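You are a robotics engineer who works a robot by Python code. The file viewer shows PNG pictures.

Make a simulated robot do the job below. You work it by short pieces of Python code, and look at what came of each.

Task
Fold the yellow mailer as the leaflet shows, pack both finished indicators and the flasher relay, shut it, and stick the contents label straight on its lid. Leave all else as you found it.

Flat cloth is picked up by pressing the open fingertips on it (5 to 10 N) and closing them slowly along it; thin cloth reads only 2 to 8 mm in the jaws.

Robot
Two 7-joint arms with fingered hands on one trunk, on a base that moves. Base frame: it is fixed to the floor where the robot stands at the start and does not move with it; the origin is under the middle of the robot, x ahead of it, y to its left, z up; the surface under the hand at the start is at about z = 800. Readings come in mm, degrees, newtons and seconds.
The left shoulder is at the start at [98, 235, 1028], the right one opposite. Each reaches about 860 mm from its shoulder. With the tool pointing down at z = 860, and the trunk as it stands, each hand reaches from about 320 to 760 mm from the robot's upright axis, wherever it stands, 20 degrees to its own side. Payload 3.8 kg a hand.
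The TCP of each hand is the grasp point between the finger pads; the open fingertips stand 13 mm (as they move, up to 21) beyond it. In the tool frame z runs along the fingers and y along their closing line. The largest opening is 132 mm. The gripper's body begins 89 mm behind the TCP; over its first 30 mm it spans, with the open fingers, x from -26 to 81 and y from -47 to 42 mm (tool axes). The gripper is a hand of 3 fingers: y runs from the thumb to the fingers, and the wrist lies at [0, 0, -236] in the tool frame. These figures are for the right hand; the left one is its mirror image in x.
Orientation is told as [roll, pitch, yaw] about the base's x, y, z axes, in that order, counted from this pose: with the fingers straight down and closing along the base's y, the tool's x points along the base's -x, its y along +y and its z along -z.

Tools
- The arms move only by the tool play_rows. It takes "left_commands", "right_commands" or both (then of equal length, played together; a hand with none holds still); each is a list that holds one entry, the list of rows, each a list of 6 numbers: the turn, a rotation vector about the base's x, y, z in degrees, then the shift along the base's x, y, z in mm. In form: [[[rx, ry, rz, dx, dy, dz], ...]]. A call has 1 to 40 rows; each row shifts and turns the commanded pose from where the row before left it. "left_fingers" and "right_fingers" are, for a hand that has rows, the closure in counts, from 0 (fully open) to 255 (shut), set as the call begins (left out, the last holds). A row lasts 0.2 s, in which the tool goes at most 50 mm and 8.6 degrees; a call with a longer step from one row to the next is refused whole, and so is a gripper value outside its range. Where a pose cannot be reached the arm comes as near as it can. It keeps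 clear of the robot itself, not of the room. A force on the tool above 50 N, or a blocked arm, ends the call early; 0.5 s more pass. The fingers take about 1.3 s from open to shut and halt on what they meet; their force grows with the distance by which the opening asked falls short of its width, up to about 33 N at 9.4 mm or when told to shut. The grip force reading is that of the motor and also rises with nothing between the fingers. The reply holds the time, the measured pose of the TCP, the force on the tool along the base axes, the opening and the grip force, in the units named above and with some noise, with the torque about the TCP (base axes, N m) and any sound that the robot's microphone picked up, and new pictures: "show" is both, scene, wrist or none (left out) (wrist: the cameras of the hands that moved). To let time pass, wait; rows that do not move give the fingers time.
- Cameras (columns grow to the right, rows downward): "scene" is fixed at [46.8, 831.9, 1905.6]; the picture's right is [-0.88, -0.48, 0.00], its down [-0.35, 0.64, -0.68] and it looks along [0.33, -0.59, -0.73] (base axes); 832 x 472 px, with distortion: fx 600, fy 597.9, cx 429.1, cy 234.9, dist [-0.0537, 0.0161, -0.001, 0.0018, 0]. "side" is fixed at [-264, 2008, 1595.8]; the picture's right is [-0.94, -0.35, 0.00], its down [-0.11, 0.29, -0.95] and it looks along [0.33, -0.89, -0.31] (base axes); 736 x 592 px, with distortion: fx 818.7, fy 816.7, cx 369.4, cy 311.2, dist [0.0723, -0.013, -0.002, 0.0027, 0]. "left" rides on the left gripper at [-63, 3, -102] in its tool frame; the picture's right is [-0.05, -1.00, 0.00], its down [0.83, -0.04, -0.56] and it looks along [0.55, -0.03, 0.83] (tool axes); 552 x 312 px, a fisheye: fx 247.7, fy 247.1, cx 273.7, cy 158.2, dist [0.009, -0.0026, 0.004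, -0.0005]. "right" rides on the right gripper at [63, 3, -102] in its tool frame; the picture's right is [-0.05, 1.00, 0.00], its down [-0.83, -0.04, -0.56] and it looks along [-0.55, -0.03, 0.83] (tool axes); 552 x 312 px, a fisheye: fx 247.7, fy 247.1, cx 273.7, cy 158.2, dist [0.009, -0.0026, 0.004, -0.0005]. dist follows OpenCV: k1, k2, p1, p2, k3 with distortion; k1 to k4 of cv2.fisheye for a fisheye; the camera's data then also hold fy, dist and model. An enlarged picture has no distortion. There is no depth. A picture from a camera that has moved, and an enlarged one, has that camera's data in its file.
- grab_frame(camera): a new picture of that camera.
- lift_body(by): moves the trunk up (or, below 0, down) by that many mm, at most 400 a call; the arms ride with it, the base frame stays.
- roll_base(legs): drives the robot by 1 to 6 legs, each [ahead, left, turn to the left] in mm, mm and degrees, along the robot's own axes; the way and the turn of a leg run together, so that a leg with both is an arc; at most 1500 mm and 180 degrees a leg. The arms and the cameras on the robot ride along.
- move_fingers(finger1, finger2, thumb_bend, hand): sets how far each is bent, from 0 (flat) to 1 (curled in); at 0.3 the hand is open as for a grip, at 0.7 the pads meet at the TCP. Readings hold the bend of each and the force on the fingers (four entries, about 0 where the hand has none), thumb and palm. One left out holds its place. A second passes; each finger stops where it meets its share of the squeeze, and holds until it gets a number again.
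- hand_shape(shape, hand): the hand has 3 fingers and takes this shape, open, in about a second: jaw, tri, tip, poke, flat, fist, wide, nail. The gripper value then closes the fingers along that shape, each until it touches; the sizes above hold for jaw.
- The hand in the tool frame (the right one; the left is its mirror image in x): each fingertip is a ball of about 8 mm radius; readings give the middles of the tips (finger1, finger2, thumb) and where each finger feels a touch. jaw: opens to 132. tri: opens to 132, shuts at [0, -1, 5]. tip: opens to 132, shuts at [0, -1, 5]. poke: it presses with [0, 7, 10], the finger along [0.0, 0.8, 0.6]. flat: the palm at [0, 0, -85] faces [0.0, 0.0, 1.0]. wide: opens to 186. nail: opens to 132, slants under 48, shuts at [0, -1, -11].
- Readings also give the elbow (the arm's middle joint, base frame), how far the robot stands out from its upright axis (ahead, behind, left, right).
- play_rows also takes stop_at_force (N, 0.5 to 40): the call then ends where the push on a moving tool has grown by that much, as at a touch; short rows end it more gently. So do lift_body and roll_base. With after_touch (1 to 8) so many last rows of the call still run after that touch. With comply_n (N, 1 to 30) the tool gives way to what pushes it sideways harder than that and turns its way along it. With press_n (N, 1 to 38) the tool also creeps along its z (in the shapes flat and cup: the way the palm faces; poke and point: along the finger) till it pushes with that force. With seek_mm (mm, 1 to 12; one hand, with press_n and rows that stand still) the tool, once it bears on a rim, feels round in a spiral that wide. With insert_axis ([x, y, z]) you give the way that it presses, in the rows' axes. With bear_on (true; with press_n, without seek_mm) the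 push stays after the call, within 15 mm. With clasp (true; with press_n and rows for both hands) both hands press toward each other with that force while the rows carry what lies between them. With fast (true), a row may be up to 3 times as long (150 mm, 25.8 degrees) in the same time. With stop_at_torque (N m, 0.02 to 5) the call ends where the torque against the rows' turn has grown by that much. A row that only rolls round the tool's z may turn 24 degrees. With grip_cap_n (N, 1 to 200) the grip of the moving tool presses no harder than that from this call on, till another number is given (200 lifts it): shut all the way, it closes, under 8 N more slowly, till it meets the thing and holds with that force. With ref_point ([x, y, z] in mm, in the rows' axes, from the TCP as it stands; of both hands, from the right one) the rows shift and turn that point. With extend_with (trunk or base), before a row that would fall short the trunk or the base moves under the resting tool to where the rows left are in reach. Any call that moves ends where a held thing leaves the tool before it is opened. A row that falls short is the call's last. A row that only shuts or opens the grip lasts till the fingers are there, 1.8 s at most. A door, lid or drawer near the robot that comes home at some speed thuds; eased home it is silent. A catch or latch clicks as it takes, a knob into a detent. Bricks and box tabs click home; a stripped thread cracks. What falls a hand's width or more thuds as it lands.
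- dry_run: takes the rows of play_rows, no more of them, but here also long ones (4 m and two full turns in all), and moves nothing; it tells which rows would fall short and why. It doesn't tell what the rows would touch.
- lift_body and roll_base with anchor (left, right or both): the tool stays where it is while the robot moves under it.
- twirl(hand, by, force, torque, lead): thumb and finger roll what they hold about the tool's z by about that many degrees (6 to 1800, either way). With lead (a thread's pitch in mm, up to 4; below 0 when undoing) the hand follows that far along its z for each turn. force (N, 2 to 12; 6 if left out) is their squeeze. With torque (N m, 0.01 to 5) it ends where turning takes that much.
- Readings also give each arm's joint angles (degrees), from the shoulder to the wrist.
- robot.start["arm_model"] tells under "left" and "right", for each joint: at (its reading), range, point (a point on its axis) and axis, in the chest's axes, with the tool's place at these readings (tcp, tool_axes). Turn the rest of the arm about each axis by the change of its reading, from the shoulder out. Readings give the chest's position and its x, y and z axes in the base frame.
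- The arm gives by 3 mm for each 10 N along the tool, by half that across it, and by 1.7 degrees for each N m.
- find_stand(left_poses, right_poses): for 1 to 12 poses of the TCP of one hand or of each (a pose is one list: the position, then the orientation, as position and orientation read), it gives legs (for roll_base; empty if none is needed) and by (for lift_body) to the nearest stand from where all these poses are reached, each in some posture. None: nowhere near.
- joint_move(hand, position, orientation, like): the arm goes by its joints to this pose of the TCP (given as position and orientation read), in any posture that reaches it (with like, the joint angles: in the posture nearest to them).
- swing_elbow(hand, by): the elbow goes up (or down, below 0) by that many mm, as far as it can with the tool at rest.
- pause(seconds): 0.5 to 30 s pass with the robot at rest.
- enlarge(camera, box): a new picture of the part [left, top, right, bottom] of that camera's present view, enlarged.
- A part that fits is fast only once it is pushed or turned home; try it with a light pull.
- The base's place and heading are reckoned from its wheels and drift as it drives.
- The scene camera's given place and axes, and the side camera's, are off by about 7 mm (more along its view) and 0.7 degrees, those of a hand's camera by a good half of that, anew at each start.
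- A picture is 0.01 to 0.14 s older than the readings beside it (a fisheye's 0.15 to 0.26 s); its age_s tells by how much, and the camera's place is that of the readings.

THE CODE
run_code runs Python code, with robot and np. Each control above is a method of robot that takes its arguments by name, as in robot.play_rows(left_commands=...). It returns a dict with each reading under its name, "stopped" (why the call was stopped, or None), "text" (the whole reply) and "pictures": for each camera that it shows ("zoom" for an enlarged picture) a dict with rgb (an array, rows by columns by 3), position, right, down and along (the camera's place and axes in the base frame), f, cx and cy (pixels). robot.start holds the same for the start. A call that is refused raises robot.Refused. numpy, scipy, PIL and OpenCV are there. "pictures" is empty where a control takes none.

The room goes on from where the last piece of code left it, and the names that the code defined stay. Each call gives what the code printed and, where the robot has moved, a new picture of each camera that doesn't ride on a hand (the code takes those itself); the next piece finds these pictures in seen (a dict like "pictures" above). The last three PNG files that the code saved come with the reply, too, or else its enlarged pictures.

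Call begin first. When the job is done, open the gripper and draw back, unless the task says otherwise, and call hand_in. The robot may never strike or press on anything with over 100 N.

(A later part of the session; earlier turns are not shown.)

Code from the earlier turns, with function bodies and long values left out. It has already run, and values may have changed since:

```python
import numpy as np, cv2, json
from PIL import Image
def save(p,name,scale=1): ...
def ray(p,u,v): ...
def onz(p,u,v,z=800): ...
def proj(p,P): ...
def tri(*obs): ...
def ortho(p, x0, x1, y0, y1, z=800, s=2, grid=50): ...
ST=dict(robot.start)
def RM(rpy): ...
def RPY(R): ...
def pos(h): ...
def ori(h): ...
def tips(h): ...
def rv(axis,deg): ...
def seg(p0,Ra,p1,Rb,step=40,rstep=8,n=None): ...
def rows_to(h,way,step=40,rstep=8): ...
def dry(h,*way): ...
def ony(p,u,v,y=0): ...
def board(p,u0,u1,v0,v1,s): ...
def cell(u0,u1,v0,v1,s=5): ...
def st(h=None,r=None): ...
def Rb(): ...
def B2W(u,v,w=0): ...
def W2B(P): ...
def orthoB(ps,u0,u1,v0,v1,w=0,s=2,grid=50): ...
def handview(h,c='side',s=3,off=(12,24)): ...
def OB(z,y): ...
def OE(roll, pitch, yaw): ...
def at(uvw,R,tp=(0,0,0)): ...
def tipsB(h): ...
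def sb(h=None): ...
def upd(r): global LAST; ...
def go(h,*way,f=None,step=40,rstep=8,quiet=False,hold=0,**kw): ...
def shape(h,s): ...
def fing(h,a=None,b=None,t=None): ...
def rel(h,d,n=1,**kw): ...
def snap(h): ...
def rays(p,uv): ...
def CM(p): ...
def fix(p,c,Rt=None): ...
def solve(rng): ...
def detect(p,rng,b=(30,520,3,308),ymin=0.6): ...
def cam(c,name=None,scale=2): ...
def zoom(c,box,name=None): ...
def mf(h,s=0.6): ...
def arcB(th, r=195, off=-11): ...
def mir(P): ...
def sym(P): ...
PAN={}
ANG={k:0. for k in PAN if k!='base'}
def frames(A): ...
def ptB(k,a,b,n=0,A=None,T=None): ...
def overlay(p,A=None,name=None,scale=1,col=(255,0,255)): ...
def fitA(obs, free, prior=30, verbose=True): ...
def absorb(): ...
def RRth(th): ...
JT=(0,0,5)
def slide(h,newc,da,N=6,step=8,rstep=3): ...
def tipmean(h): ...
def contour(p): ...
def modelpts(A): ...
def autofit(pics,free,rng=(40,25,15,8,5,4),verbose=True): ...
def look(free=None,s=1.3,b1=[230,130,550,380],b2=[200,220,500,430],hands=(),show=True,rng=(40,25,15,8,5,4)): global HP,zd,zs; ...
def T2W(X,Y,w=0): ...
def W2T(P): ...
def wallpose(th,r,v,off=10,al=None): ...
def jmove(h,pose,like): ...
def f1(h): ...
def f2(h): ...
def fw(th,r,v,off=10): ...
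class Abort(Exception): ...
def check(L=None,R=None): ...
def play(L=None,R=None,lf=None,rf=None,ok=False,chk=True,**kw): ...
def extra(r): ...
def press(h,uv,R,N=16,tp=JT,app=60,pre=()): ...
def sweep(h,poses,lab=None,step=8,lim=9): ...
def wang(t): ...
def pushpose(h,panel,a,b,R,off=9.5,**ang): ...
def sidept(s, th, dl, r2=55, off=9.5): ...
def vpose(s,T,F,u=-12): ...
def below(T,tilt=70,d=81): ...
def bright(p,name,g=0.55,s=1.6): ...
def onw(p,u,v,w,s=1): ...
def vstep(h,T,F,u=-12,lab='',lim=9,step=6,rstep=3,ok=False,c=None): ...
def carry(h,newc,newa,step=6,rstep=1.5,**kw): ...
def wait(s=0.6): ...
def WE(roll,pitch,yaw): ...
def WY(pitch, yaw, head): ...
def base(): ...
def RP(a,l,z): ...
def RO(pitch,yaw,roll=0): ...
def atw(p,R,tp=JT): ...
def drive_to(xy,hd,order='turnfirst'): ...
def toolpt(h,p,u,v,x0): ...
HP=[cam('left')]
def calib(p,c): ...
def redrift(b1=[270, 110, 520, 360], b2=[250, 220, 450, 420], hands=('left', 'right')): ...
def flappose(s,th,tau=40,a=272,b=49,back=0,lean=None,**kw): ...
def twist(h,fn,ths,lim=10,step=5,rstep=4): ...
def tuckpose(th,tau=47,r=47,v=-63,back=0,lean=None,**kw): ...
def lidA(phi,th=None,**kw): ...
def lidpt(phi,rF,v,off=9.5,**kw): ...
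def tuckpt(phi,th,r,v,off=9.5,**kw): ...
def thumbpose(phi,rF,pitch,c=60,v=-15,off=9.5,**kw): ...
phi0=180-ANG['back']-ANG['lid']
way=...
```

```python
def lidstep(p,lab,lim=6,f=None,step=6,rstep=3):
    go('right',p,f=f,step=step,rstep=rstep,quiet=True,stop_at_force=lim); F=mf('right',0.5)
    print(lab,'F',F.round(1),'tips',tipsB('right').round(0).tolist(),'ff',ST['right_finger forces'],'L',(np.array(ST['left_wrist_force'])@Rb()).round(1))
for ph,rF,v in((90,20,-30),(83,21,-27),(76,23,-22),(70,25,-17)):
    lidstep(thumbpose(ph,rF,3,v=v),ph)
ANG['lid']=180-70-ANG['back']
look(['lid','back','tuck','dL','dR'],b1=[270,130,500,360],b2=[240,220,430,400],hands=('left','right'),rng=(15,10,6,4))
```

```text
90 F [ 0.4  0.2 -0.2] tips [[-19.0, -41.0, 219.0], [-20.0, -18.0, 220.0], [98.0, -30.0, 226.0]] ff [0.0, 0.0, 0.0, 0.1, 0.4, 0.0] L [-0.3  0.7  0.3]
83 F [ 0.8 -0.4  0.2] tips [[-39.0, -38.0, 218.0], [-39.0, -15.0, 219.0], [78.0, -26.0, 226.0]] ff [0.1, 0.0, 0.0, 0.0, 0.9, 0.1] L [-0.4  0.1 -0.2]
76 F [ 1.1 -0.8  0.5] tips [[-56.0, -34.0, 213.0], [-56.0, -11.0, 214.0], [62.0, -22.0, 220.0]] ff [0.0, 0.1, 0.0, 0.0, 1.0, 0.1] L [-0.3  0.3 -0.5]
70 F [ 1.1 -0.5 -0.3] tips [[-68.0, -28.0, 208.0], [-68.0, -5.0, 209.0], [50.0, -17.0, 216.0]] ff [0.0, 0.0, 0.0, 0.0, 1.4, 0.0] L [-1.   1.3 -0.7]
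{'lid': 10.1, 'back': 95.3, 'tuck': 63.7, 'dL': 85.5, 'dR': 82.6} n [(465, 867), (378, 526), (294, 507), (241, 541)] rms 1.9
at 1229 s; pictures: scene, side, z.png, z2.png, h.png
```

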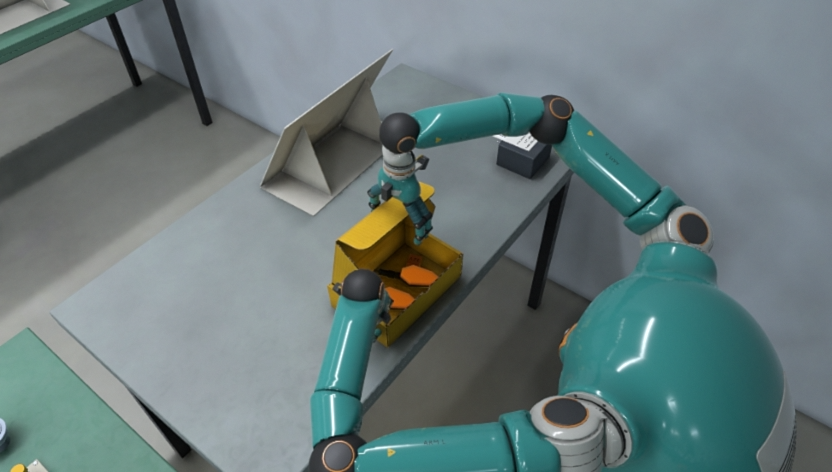

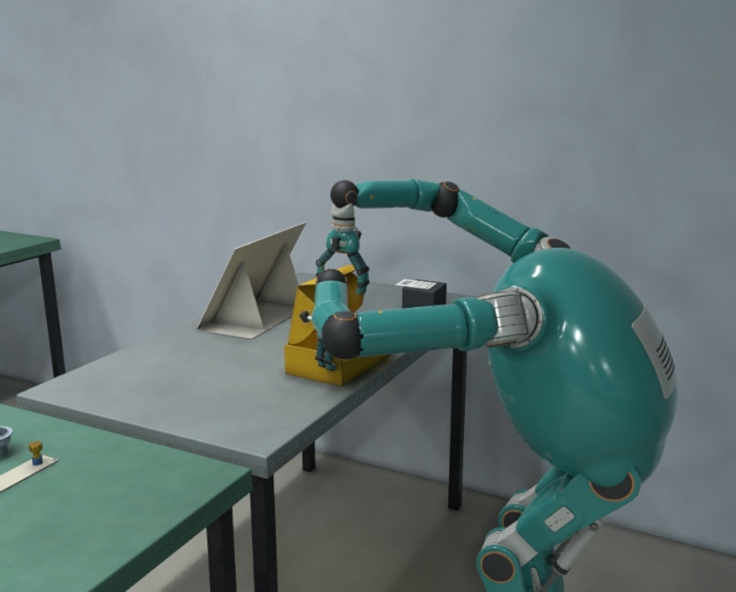

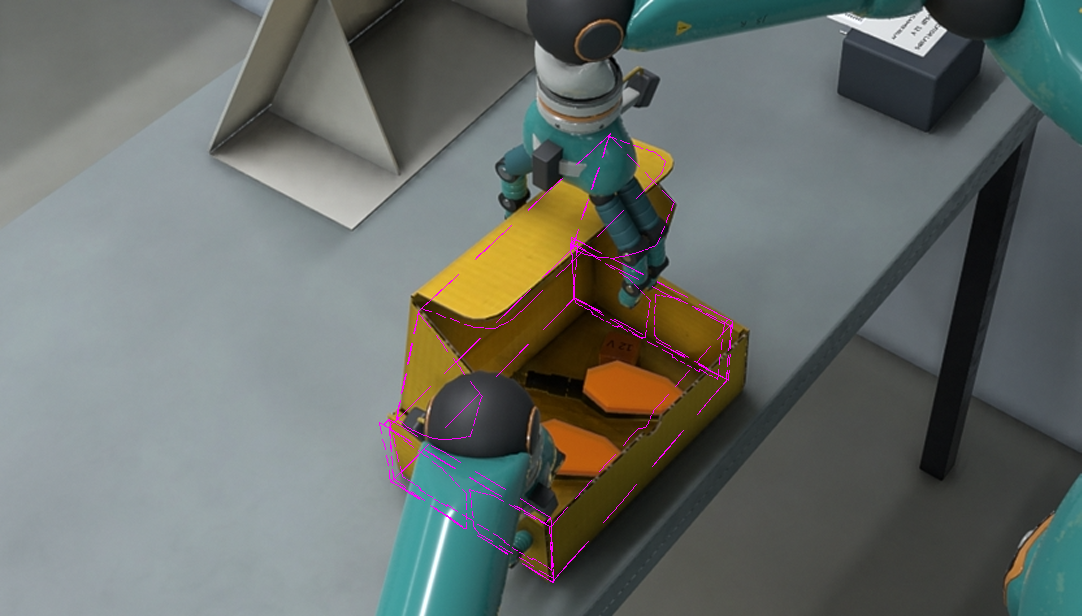

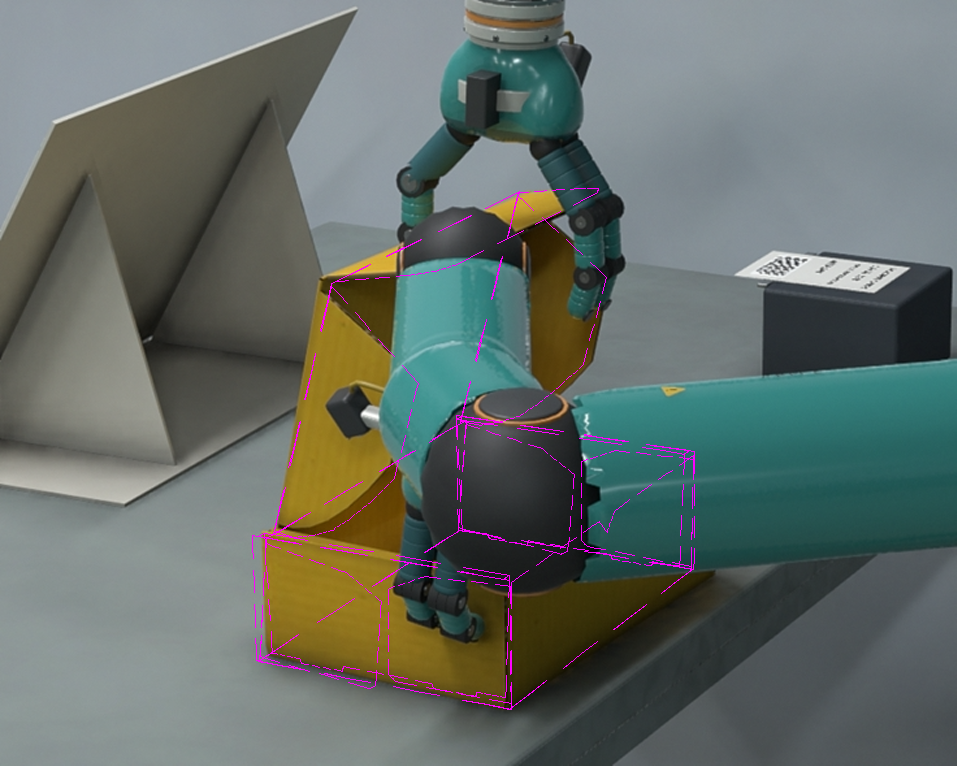

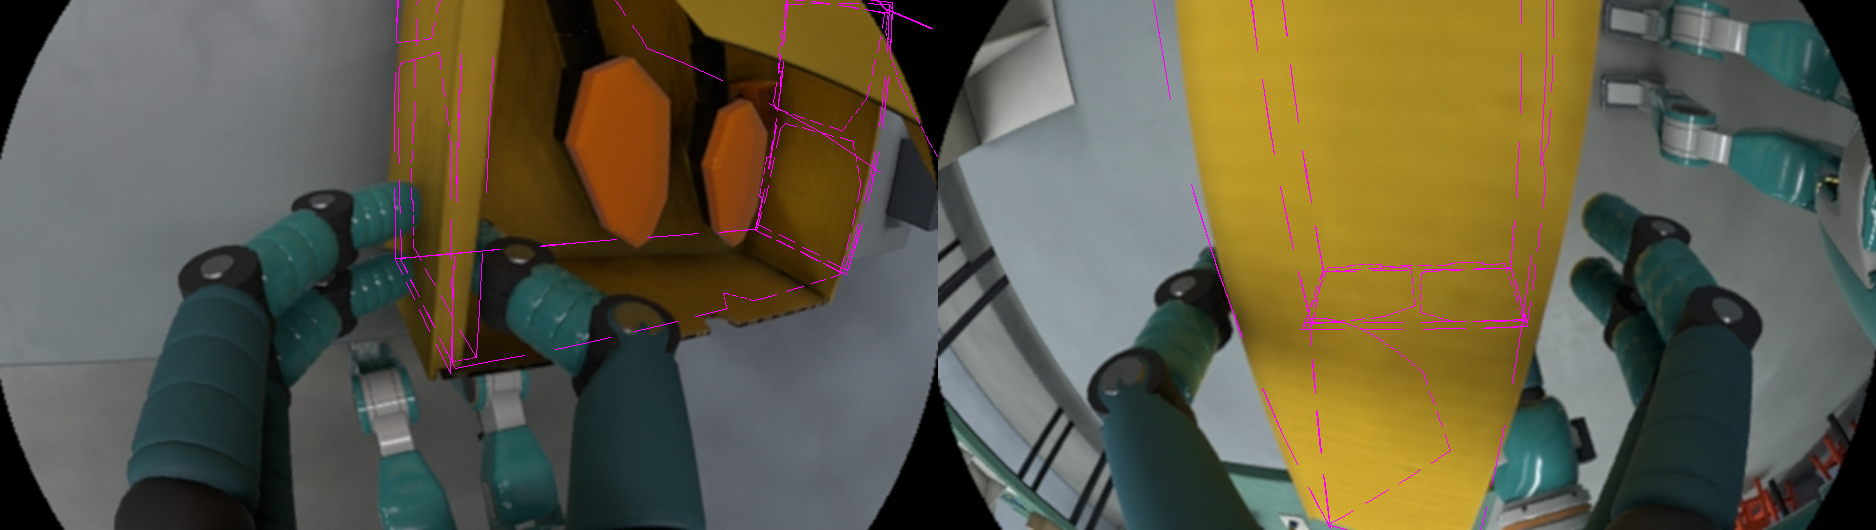

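```python
ANG.update(back=90,lid=15,tuck=68,dL=88.5,dR=91,rz=-4,du=-8,dv=-4)
zs=zoom('scene',[270,130,500,360]); zd=zoom('side',[240,220,430,400]); HP=[cam('left'),cam('right')]
autofit([zs,zd]+HP,['du','dv','rz','lid','back','tuck'],(20,15,10,6,4))
autofit([zs,zd]+HP,['du','dv','dw','rx','ry','rz','lid','back','tuck','dL','dR'],(8,6,4))
overlay(zs,name='z.png',scale=1.3); overlay(zd,name='z2.png',scale=1.3); Image.fromarray(np.hstack([overlay(p,scale=1.7) for p in HP])).save('h.png')
```

```text
{'du': -19.3, 'dv': -0.7, 'rz': -4.6, 'lid': 19.6, 'back': 84.1, 'tuck': 62.2} n [(706, 859), (381, 519), (415, 524), (531, 541)] rms 1.58
{'du': -19.1, 'dv': -0.0, 'dw': 0.6, 'rx': 0.5, 'ry': -0.1, 'rz': -4.7, 'lid': 19.3, 'back': 84.2, 'tuck': 63.0, 'dL': 86.8, 'dR': 96.7} n [(693, 859), (397, 519), (414, 524), (537, 541)] rms 1.48
at 1229 s; pictures: z.png, z2.png, h.png
```

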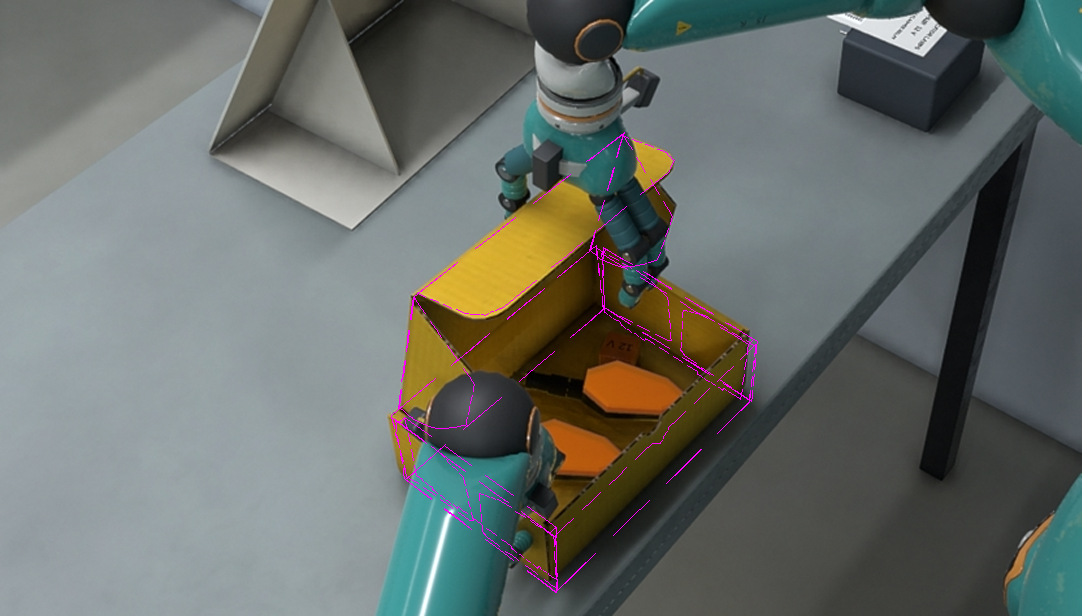

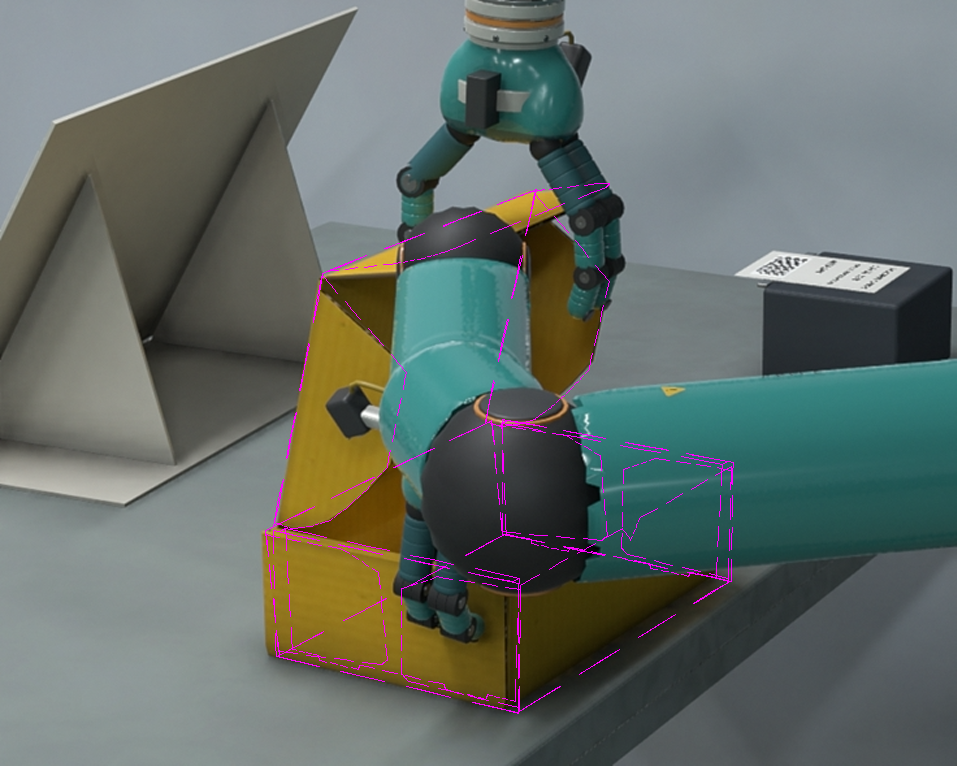

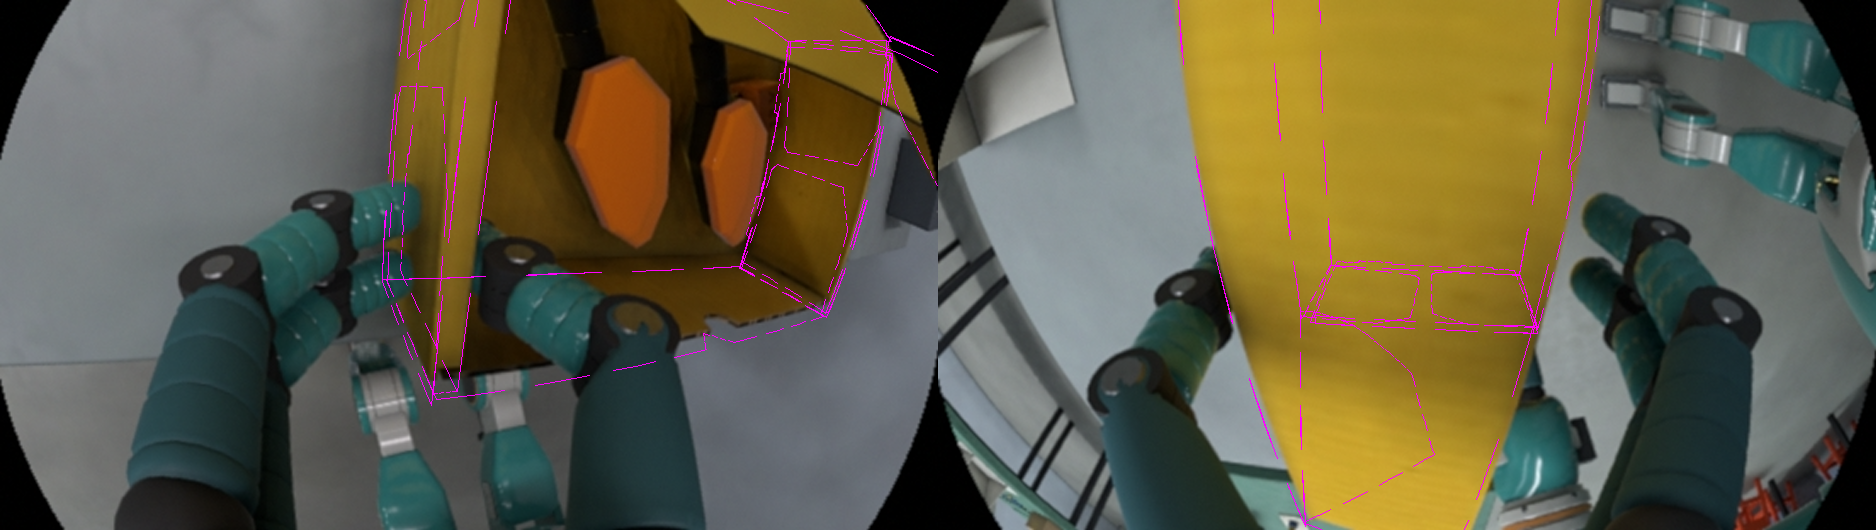

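```python
print(list(PAN.keys()))
for k in ('efL','efR','ebL','ebR'): PAN.pop(k,None)
ANG.update(back=90,front=89.5,lid=15,tuck=66,dL=88.5,dR=91,rz=-4.7,du=-11,dv=-1,dw=0,rx=0,ry=0)
try:
    autofit([zs,zd,HP[0]],['du','dv','rz','lid','tuck'],(8,6,4))
    autofit([zs,zd]+HP,['du','dv','rz','lid','tuck'],(6,4))
except Exception as e: print('ERR',e)
overlay(zs,name='z.png',scale=1.3); overlay(zd,name='z2.png',scale=1.3); Image.fromarray(np.hstack([overlay(p,scale=1.7) for p in HP])).save('h.png')
```

```text
['base', 'front', 'back', 'lid', 'tuck', 'efL', 'ebL', 'oL', 'sL', 'iL', 'dL', 'efR', 'ebR', 'oR', 'sR', 'iR', 'dR']
{'du': -10.8, 'dv': -1.9, 'rz': -3.9, 'lid': 13.0, 'tuck': 67.5} n [(735, 859), (423, 519), (519, 524)] rms 1.43
{'du': -10.9, 'dv': -1.5, 'rz': -4.4, 'lid': 14.1, 'tuck': 60.8} n [(729, 859), (423, 519), (520, 524), (540, 541)] rms 1.55
at 1229 s; pictures: z.png, z2.png, h.png
```

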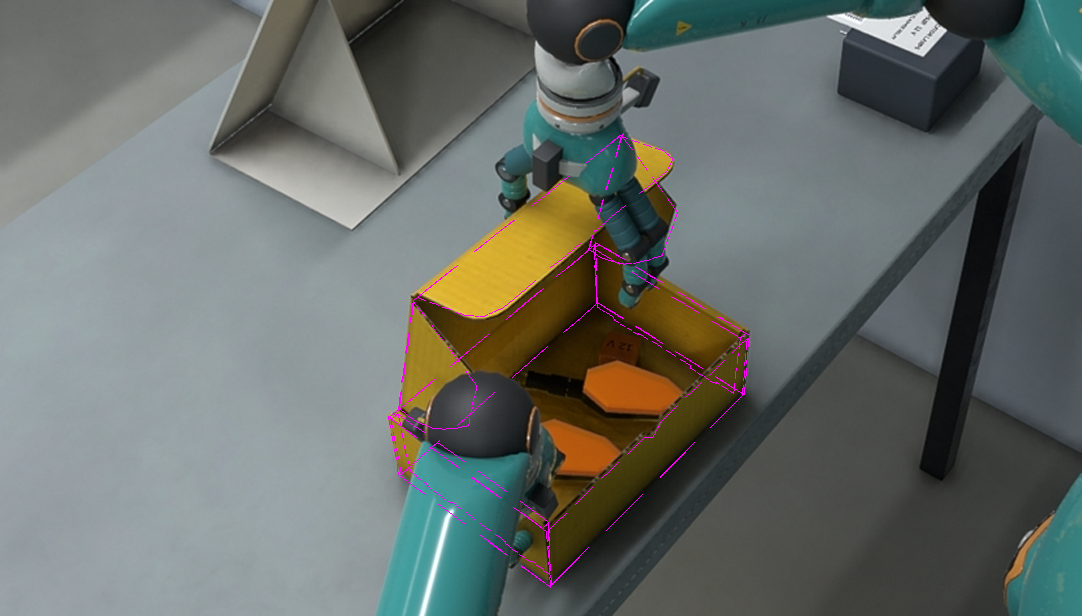

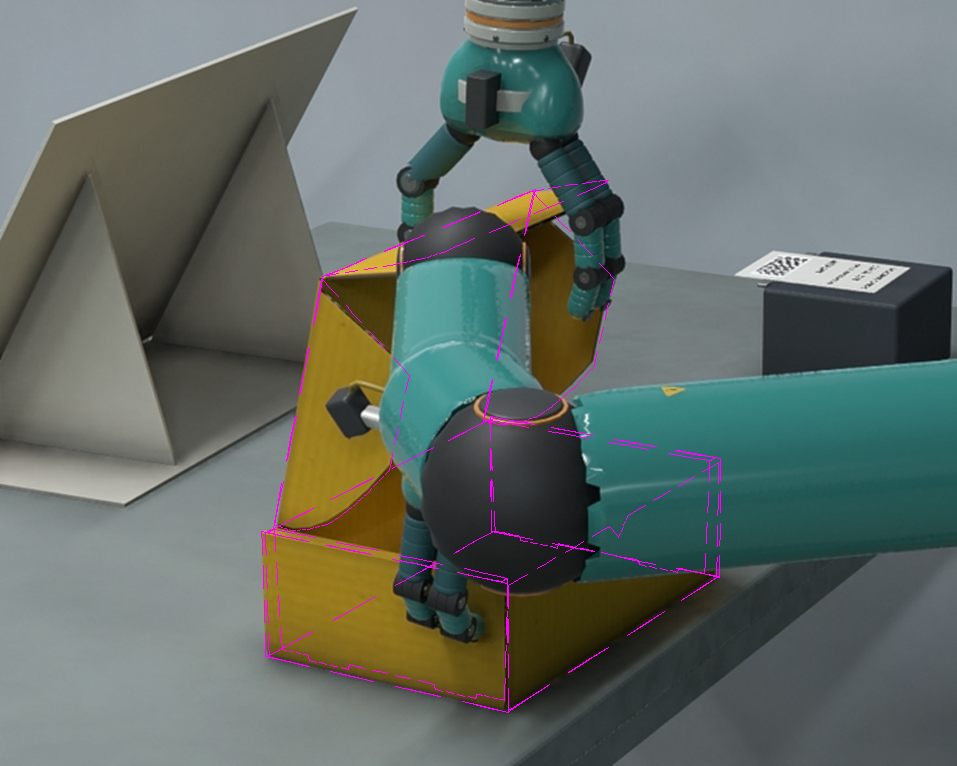

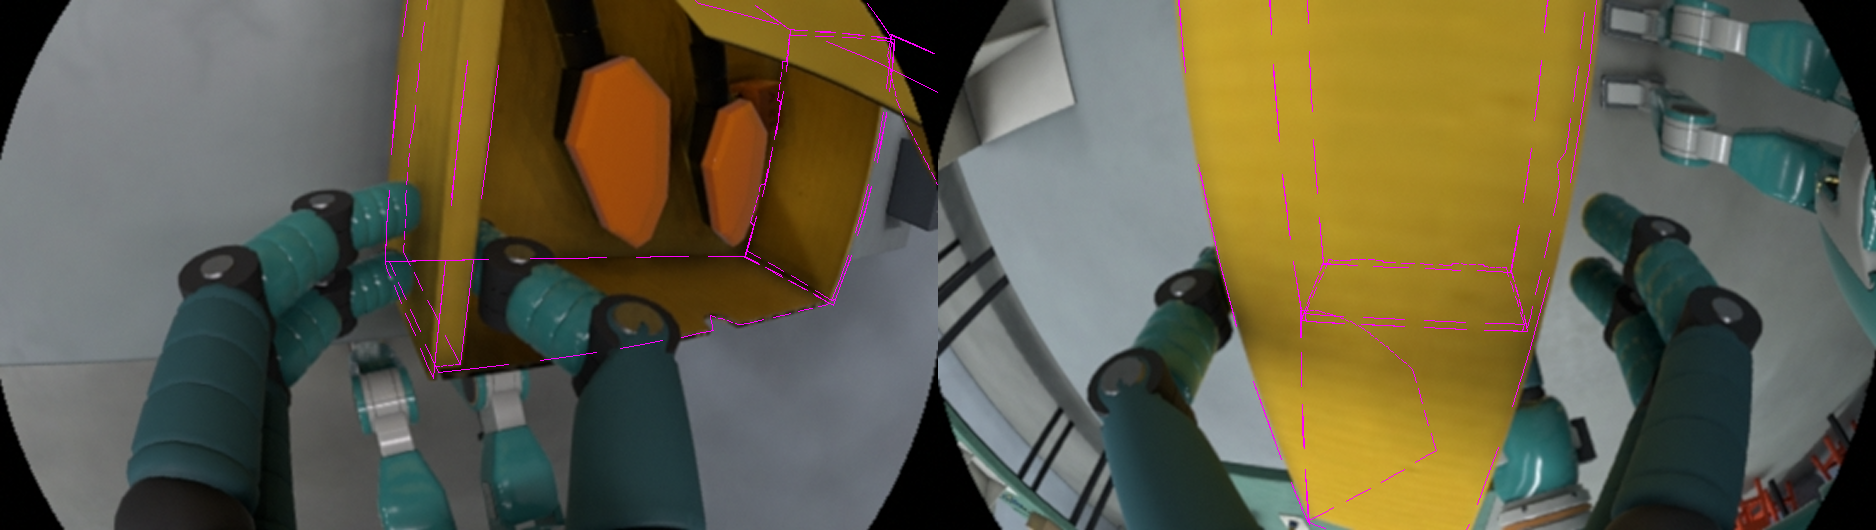

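```python
absorb(); ANG['tuck']=67
go('right',thumbpose(84,23,3,v=-15),thumbpose(92,20,3,v=-20,off=16),step=6,rstep=3,stop_at_force=5)
rel('right',(0,0,55),5)
rel('left',(0,0,0),2,f=195,ok=True)
Rl2=OE(-18,-10,0)
go('left',at((-58,128,115),Rl2,JT),step=10,stop_at_force=4)
go('left',at((-40,250,170),OE(-25,-8,0),JT),step=25)
wait(0.5); ANG.update(lid=2,back=89)
look(['du','dv','rz','lid','tuck'],b1=[270,130,500,360],b2=[240,220,430,400],hands=('left','right'),rng=(15,10,6,4))
```

```text
{'c': array([512.1, 117.6, 800. ]), 'a': -10.949294195088019, 'top': np.float64(1.6454671567557853)}
R tcp [ 43.7 -20.4 225. ] tips [-13.6 -31.7 217.2] [-14.3  -9.  218.1] [102.3 -20.3 222.5] F [ 0.9 -0.8  0.6] ff [0.0, 0.1] [0.0, 0.0] J [140  33 -90  50 -68  96  51] el [-171 -235  405]
R tcp [ 43.4 -19.2 280.6] tips [-13.9 -30.6 272.8] [-14.6  -7.9 273.7] [102.  -19.2 278.1] F [ 0.3 -1.   0.7] ff [0.0, 0.1] [0.0, 0.0] J [144  29 -89  37 -67 104  45] el [-186 -203  425]
L tcp [-55.5 122.   60.4] tips [-43.9 144.6  49.5] [-68.1 142.   45.9] [-52.7  98.1  64.5] F [0.1 0.1 0. ] ff [0.0, 0.1] [0.0, 0.0] J [ 97  68 -60 110 -90  73 -27] el [-287  428  261]
L tcp [-57.9 128.6 121.2] tips [-44.9 150.5 110.3] [-69.2 149.4 106.8] [-56.7 104.6 125.3] F [-0.2  0.3  0. ] ff [0.0, 0.0] [0.0, 0.0] J [102  70 -56 107 -83  80 -32] el [-287  425  286]
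L tcp [-42.7 252.9 175.1] tips [-29.8 273.  161.3] [-54.2 272.  158.5] [-41.7 229.5 182.1] F [ 0.6 -0.1  0.1] ff [0.1, 0.0] [0.1, 0.0] J [ 97  82 -49  91 -67  86 -57] el [-340  466  306]
{'du': 0.5, 'dv': -1.9, 'rz': 0.8, 'lid': 5.9, 'tuck': 61.5} n [(977, 985), (648, 853), (417, 454), (598, 602)] rms 1.63
at 1239 s; pictures: scene, side, z.png, z2.png, h.png
```

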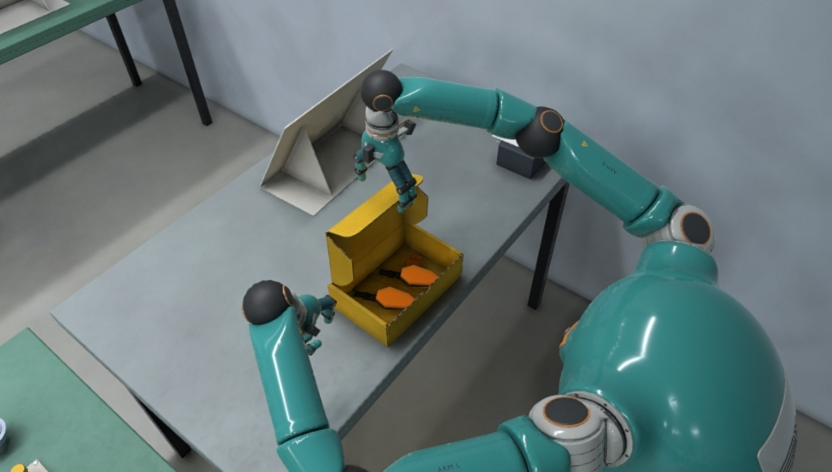

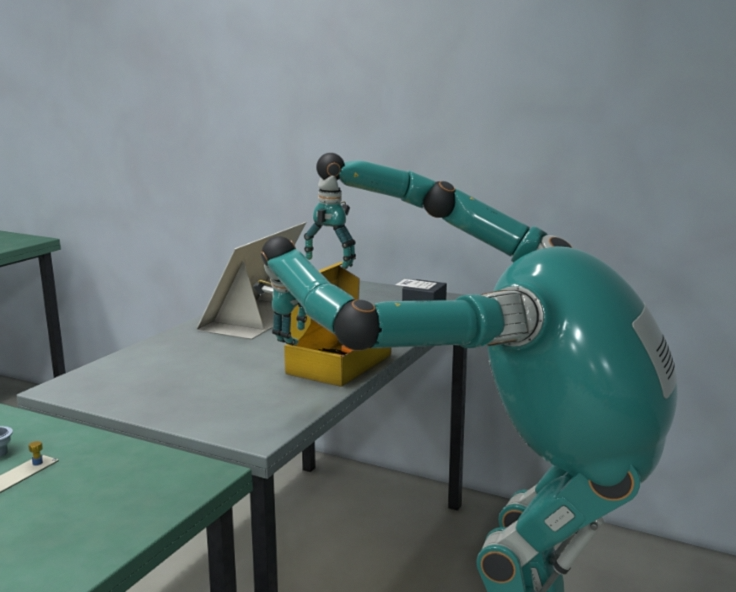

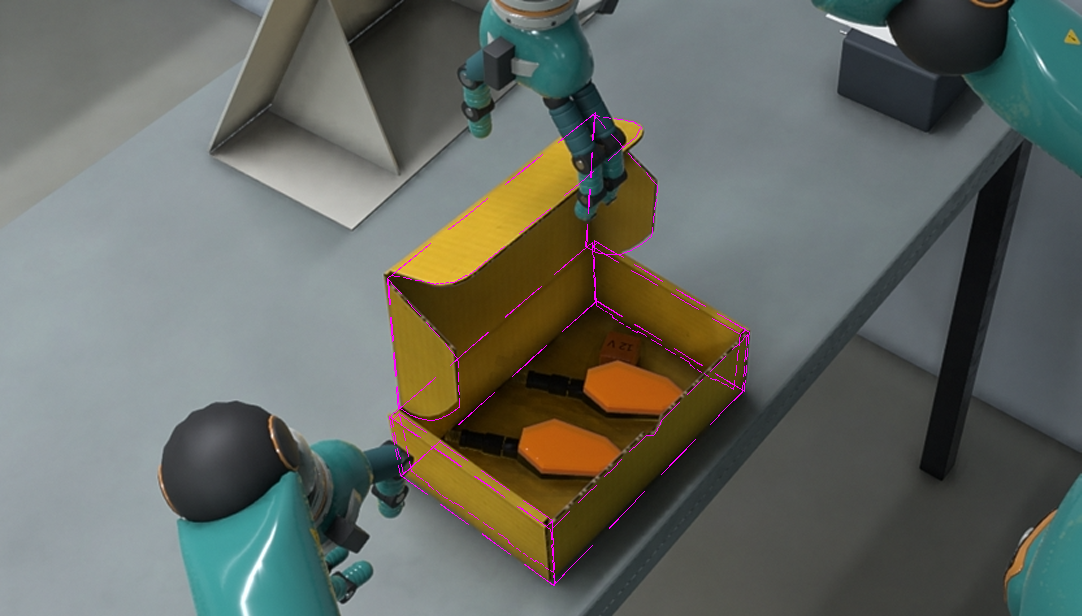

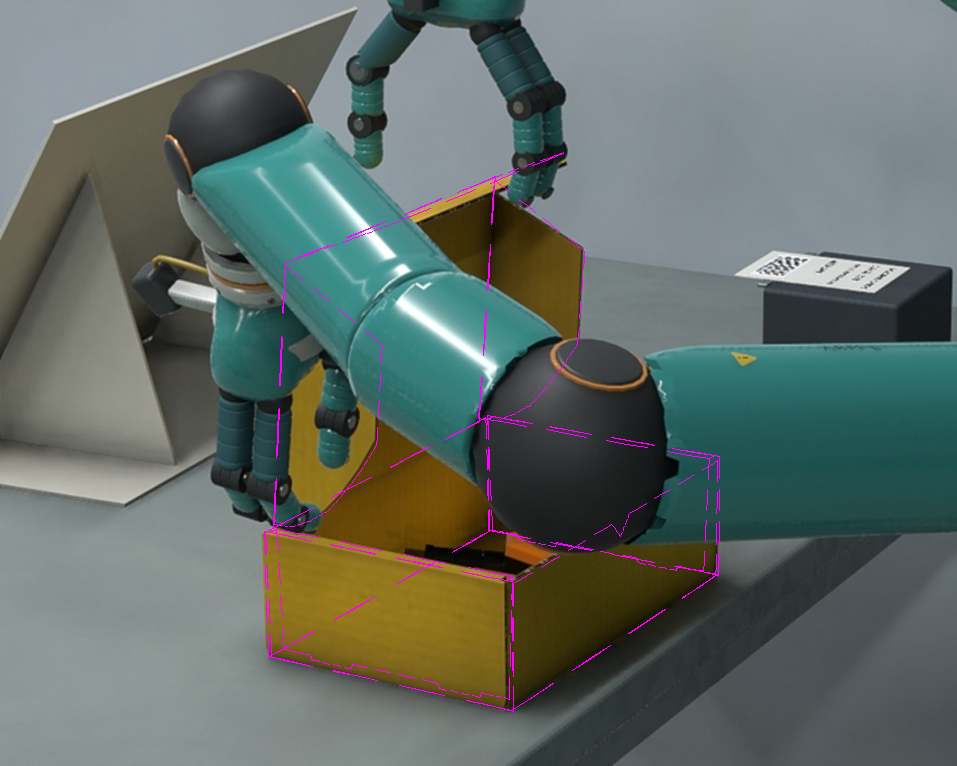

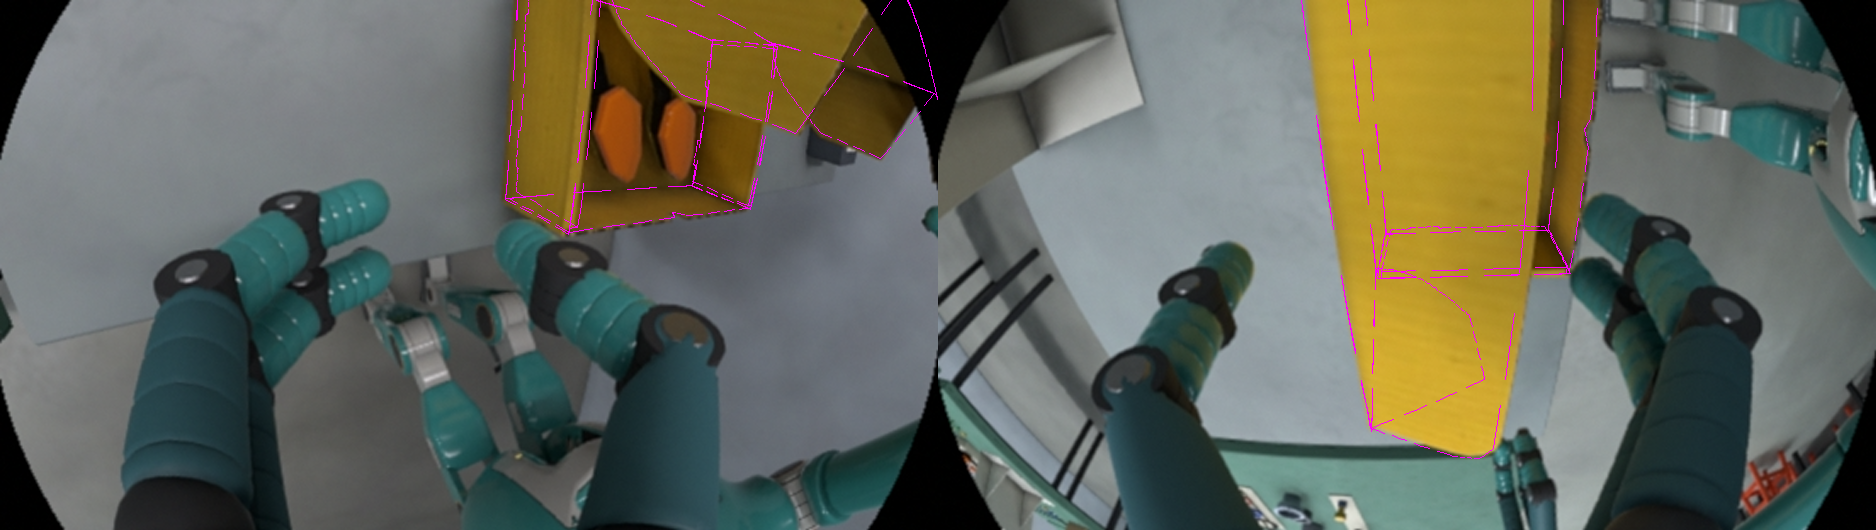

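```python
absorb(); ANG.update(back=89.5,lid=5.4,tuck=65)
def fingpose(phi,th,r,pitch=15,c=200,v=-12,off=9.5,**kw):
    return at(tuckpt(phi,th,r,v,off,**kw),OE(0,-pitch,90),(0,74.5-0.263*c,5))
path=[(85,65,25),(83,74,25),(77,79,25),(71,80,25),(65,80,25),(58,80,25),(51,80,25),(45,80,25)]
way=[at((25,-15,305),OE(0,-15,90),JT),fingpose(85,65,25,off=25)]+[fingpose(*q) for q in path]
check(R=rows_to('right',way,45,8.5)); print('ok')
rel('right',(0,0,20),2,quiet=True)
go('right',way[0],f=200,step=15,hold=3)
go('right',way[1],step=10,stop_at_force=3)
for q in path[:5]: lidstep(fingpose(*q),q,lim=9,step=5)
ANG.update(lid=180-65-ANG['back'],tuck=80)
look(['du','dv','rz','lid','tuck'],b1=[270,130,500,360],b2=[240,220,430,400],hands=('left','right'),rng=(15,10,6,4))
```

```text
{'c': array([512.3, 115.6, 800. ]), 'a': -10.119000393278048, 'top': np.float64(1.6454671567557853)}
ok
R tcp [ 24.9 -16.2 311.1] tips [  3.1 -27.9 299.7] [  4.2  -4.1 300.2] [ 51.8 -16.6 314. ] F [-0.2 -0.1 -0.2] ff [0.0, 0.0] [0.0, 0.0] J [149  39 -90  62 -72  94  58] el [-201 -253  458]
R tcp [ 77.4 -12.9 286.2] tips [ 56.5 -24.7 275.8] [ 58.4  -0.8 275.2] [100.3 -12.9 287.7] F [-0.2  0.3 -0.5] ff [0.0, 0.1] [0.0, 0.0] J [145  31 -91  44 -74  94  48] el [-191 -214  434]
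(85, 65, 25) F [ 0.1 -0.2 -0.2] tips [[49.0, -22.0, 263.0], [51.0, 1.0, 262.0], [93.0, -10.0, 275.0]] ff [0.0, 0.0, 0.0, 0.0, 0.1, 0.0] L [0.2 0.6 0.2]
(83, 74, 25) F [-0.   0.8  2.1] tips [[41.0, -24.0, 258.0], [42.0, -0.0, 257.0], [85.0, -13.0, 270.0]] ff [0.9, 1.2, 0.0, 0.0, 0.0, 0.0] L [-0.8  0.3 -0.1]
(77, 79, 25) F [ 0.1 -0.6  3.8] tips [[22.0, -24.0, 252.0], [23.0, 0.0, 251.0], [66.0, -12.0, 264.0]] ff [2.1, 1.3, 0.0, 0.0, 0.0, 0.0] L [ 0.2 -0.6  0.7]
(71, 80, 25) F [-1.   0.1  4.8] tips [[4.0, -24.0, 241.0], [3.0, -0.0, 241.0], [47.0, -12.0, 255.0]] ff [3.1, 2.0, 0.0, 0.1, 0.0, 0.0] L [-0.2  0.3  0. ]
(65, 80, 25) F [-1.8 -0.6  5. ] tips [[-14.0, -23.0, 232.0], [-12.0, 1.0, 231.0], [30.0, -11.0, 244.0]] ff [4.7, 0.4, 0.0, 0.0, 0.0, 0.0] L [-0.3 -0.8  0.3]
{'du': -2.3, 'dv': 0.3, 'rz': -1.2, 'lid': 26.4, 'tuck': 83.2} n [(866, 871), (653, 904), (714, 751), (575, 586)] rms 1.85
at 1253 s; pictures: scene, side, z.png, z2.png, h.png
```

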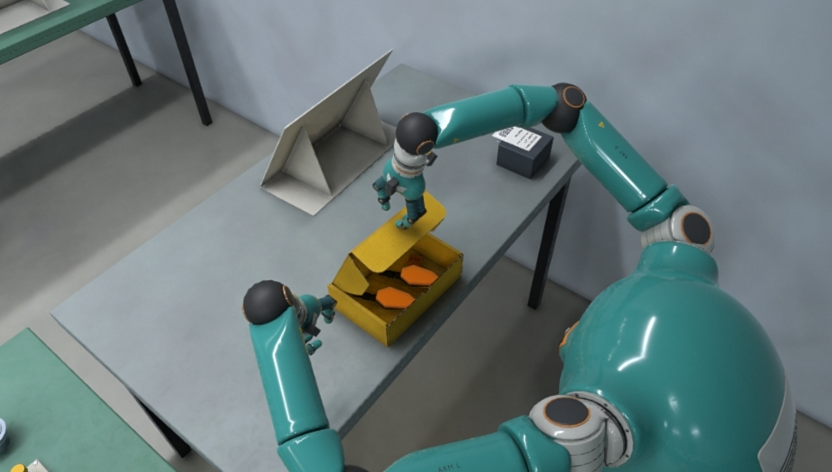

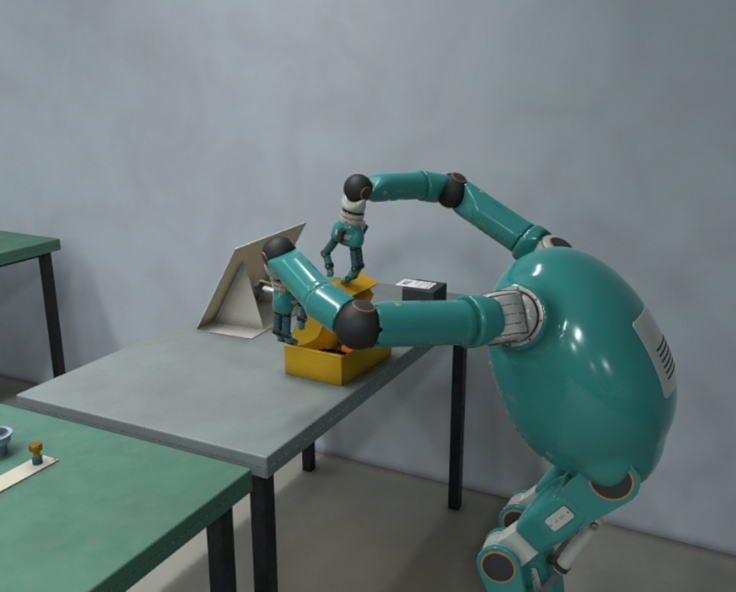

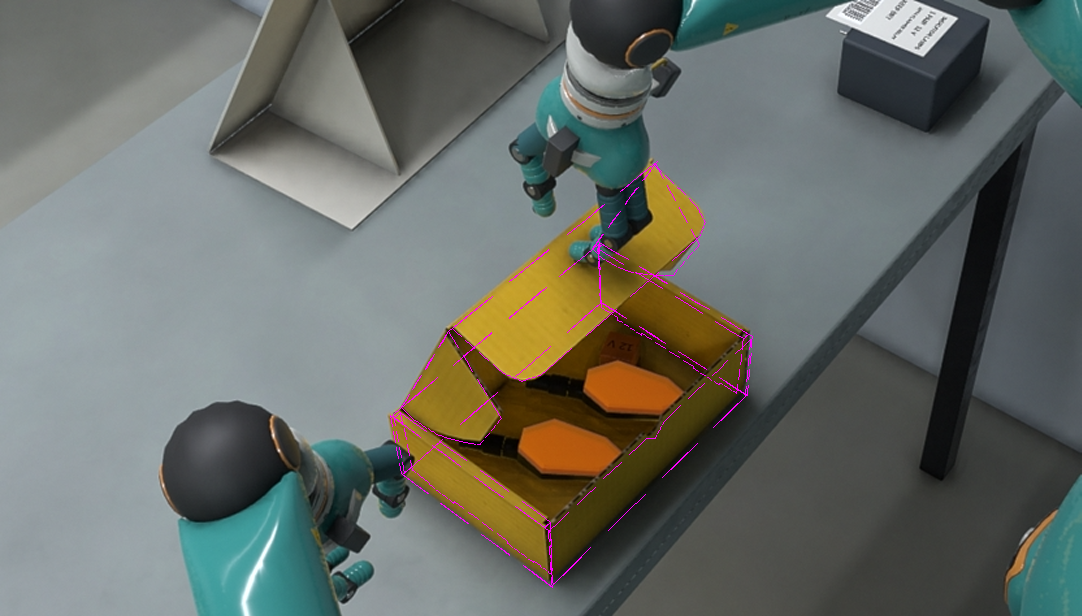

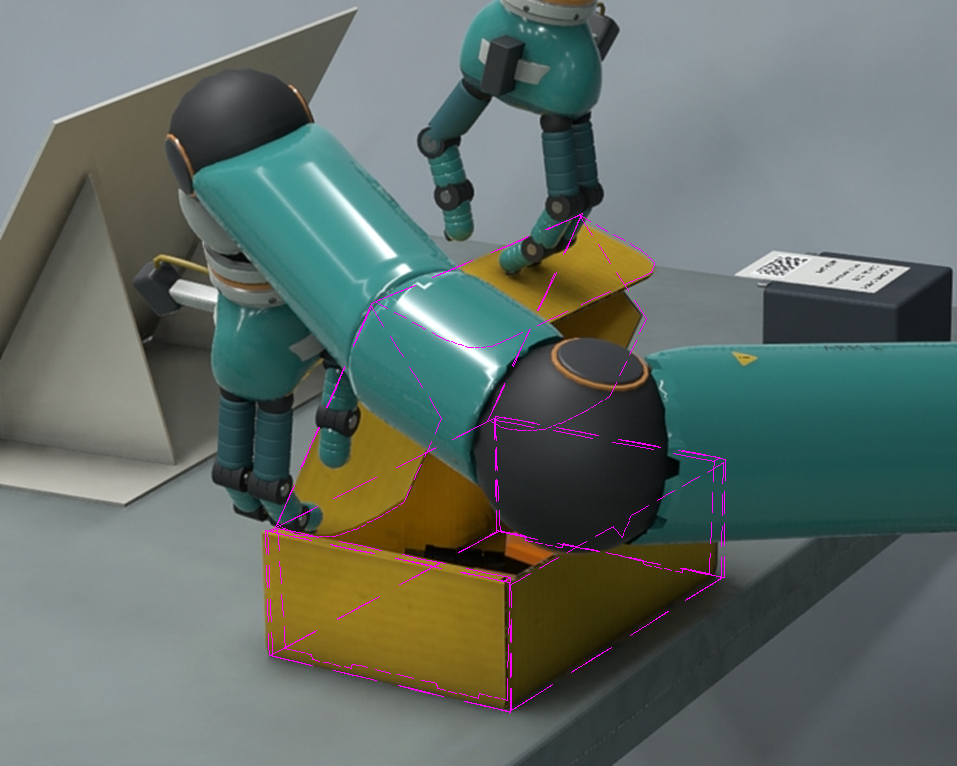

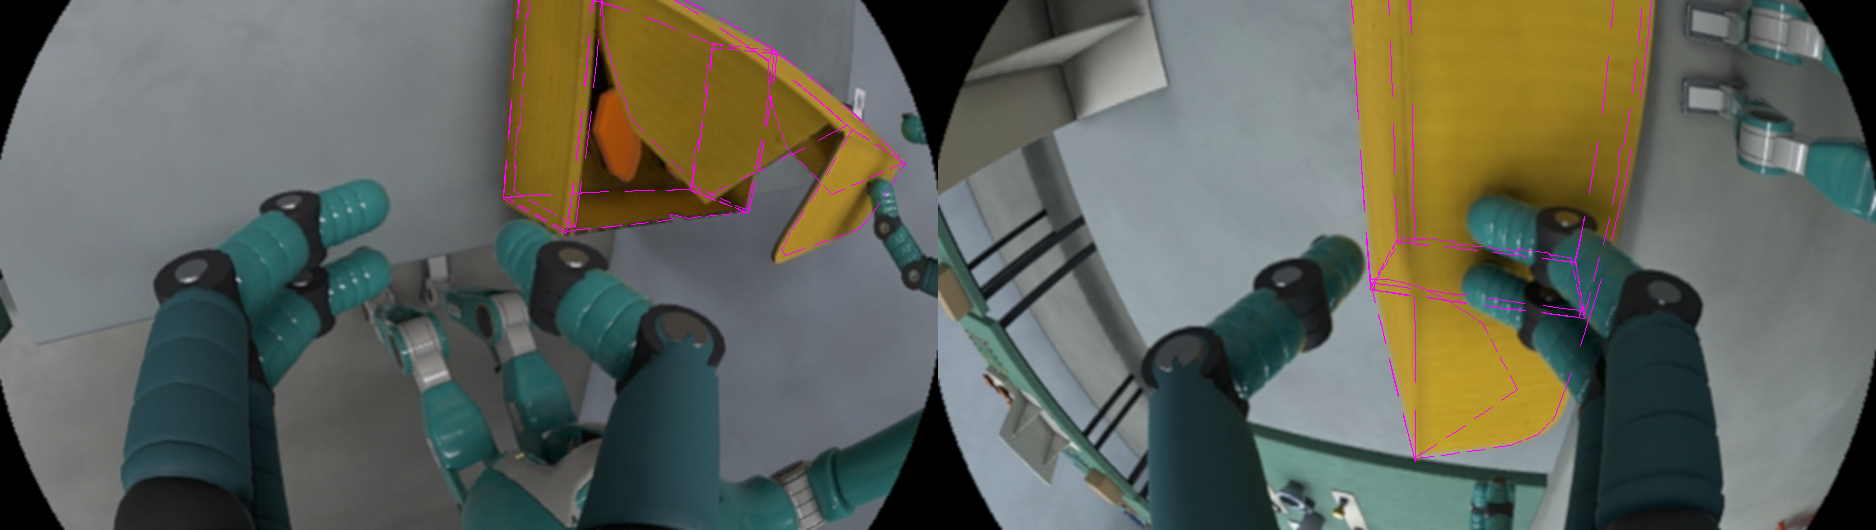

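```python
ANG.update(du=-1,dv=0,rz=-0.5); absorb()
for q in ((58,77,24),(53,76,23),(49,75,22)): lidstep(fingpose(*q),q,lim=9,step=5)
ANG.update(lid=180-49-ANG['back'],tuck=77)
Rbk=OE(-10,-4,-5)
print((Rb().T@Rbk).round(2))
def backpose(du): return at((86.5+8+du,50,58),Rbk,(0,-60,4)) 
def backpose(du):
    # thumb tip just behind the back wall
    return at((87+8+du,-8,66),Rbk,(0,-60,4))
way=[at((60,250,150),OE(-22,-8,-5),JT),at((128,215,110),OE(-18,-10,-5),JT),(backpose(22)[0]+np.array([0,0,25.]),Rbk),backpose(14)]
for w_ in way: print(W2B(w_[0]).round(0))
check(L=rows_to('left',way,45,8.5)); print('ok')
look(['du','dv','rz','lid','tuck'],b1=[270,130,500,360],b2=[240,220,430,400],hands=('left','right'),rng=(15,10,6,4))
```

```text
{'c': array([511.3, 115.8, 800. ]), 'a': -10.619000393278048, 'top': np.float64(1.6454671567557853)}
(58, 77, 24) F [-0.5  0.6  3.5] tips [[-28.0, -24.0, 220.0], [-28.0, 0.0, 220.0], [15.0, -12.0, 232.0]] ff [3.3, 0.2, 0.0, 0.0, 0.0, 0.0] L [-0.4  0.1 -0.3]
(53, 76, 23) F [-0.7 -0.   3.4] tips [[-41.0, -24.0, 212.0], [-39.0, -0.0, 212.0], [3.0, -12.0, 225.0]] ff [0.0, 3.4, 0.1, 0.0, 0.1, 0.0] L [-0.4 -0.5 -0.3]
(49, 75, 22) F [-1.7 -0.7  3.8] tips [[-48.0, -24.0, 204.0], [-50.0, -1.0, 204.0], [-6.0, -12.0, 216.0]] ff [2.8, 1.0, 0.0, 0.1, 0.0, 0.0] L [-0.4  0.2  0.1]
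[[-1.   0.1  0.1]
 [ 0.1  1.  -0.2]
 [-0.1 -0.2 -1. ]]
[ 59. 252. 155.]
[127. 217. 115.]
[122.  52.  85.]
[114.  52.  60.]
ok
{'du': -0.0, 'dv': 0.3, 'rz': -0.2, 'lid': 42.4, 'tuck': 77.3} n [(728, 730), (649, 856), (619, 695), (575, 584)] rms 1.62
at 1258 s; pictures: scene, side, z.png, z2.png, h.png
```

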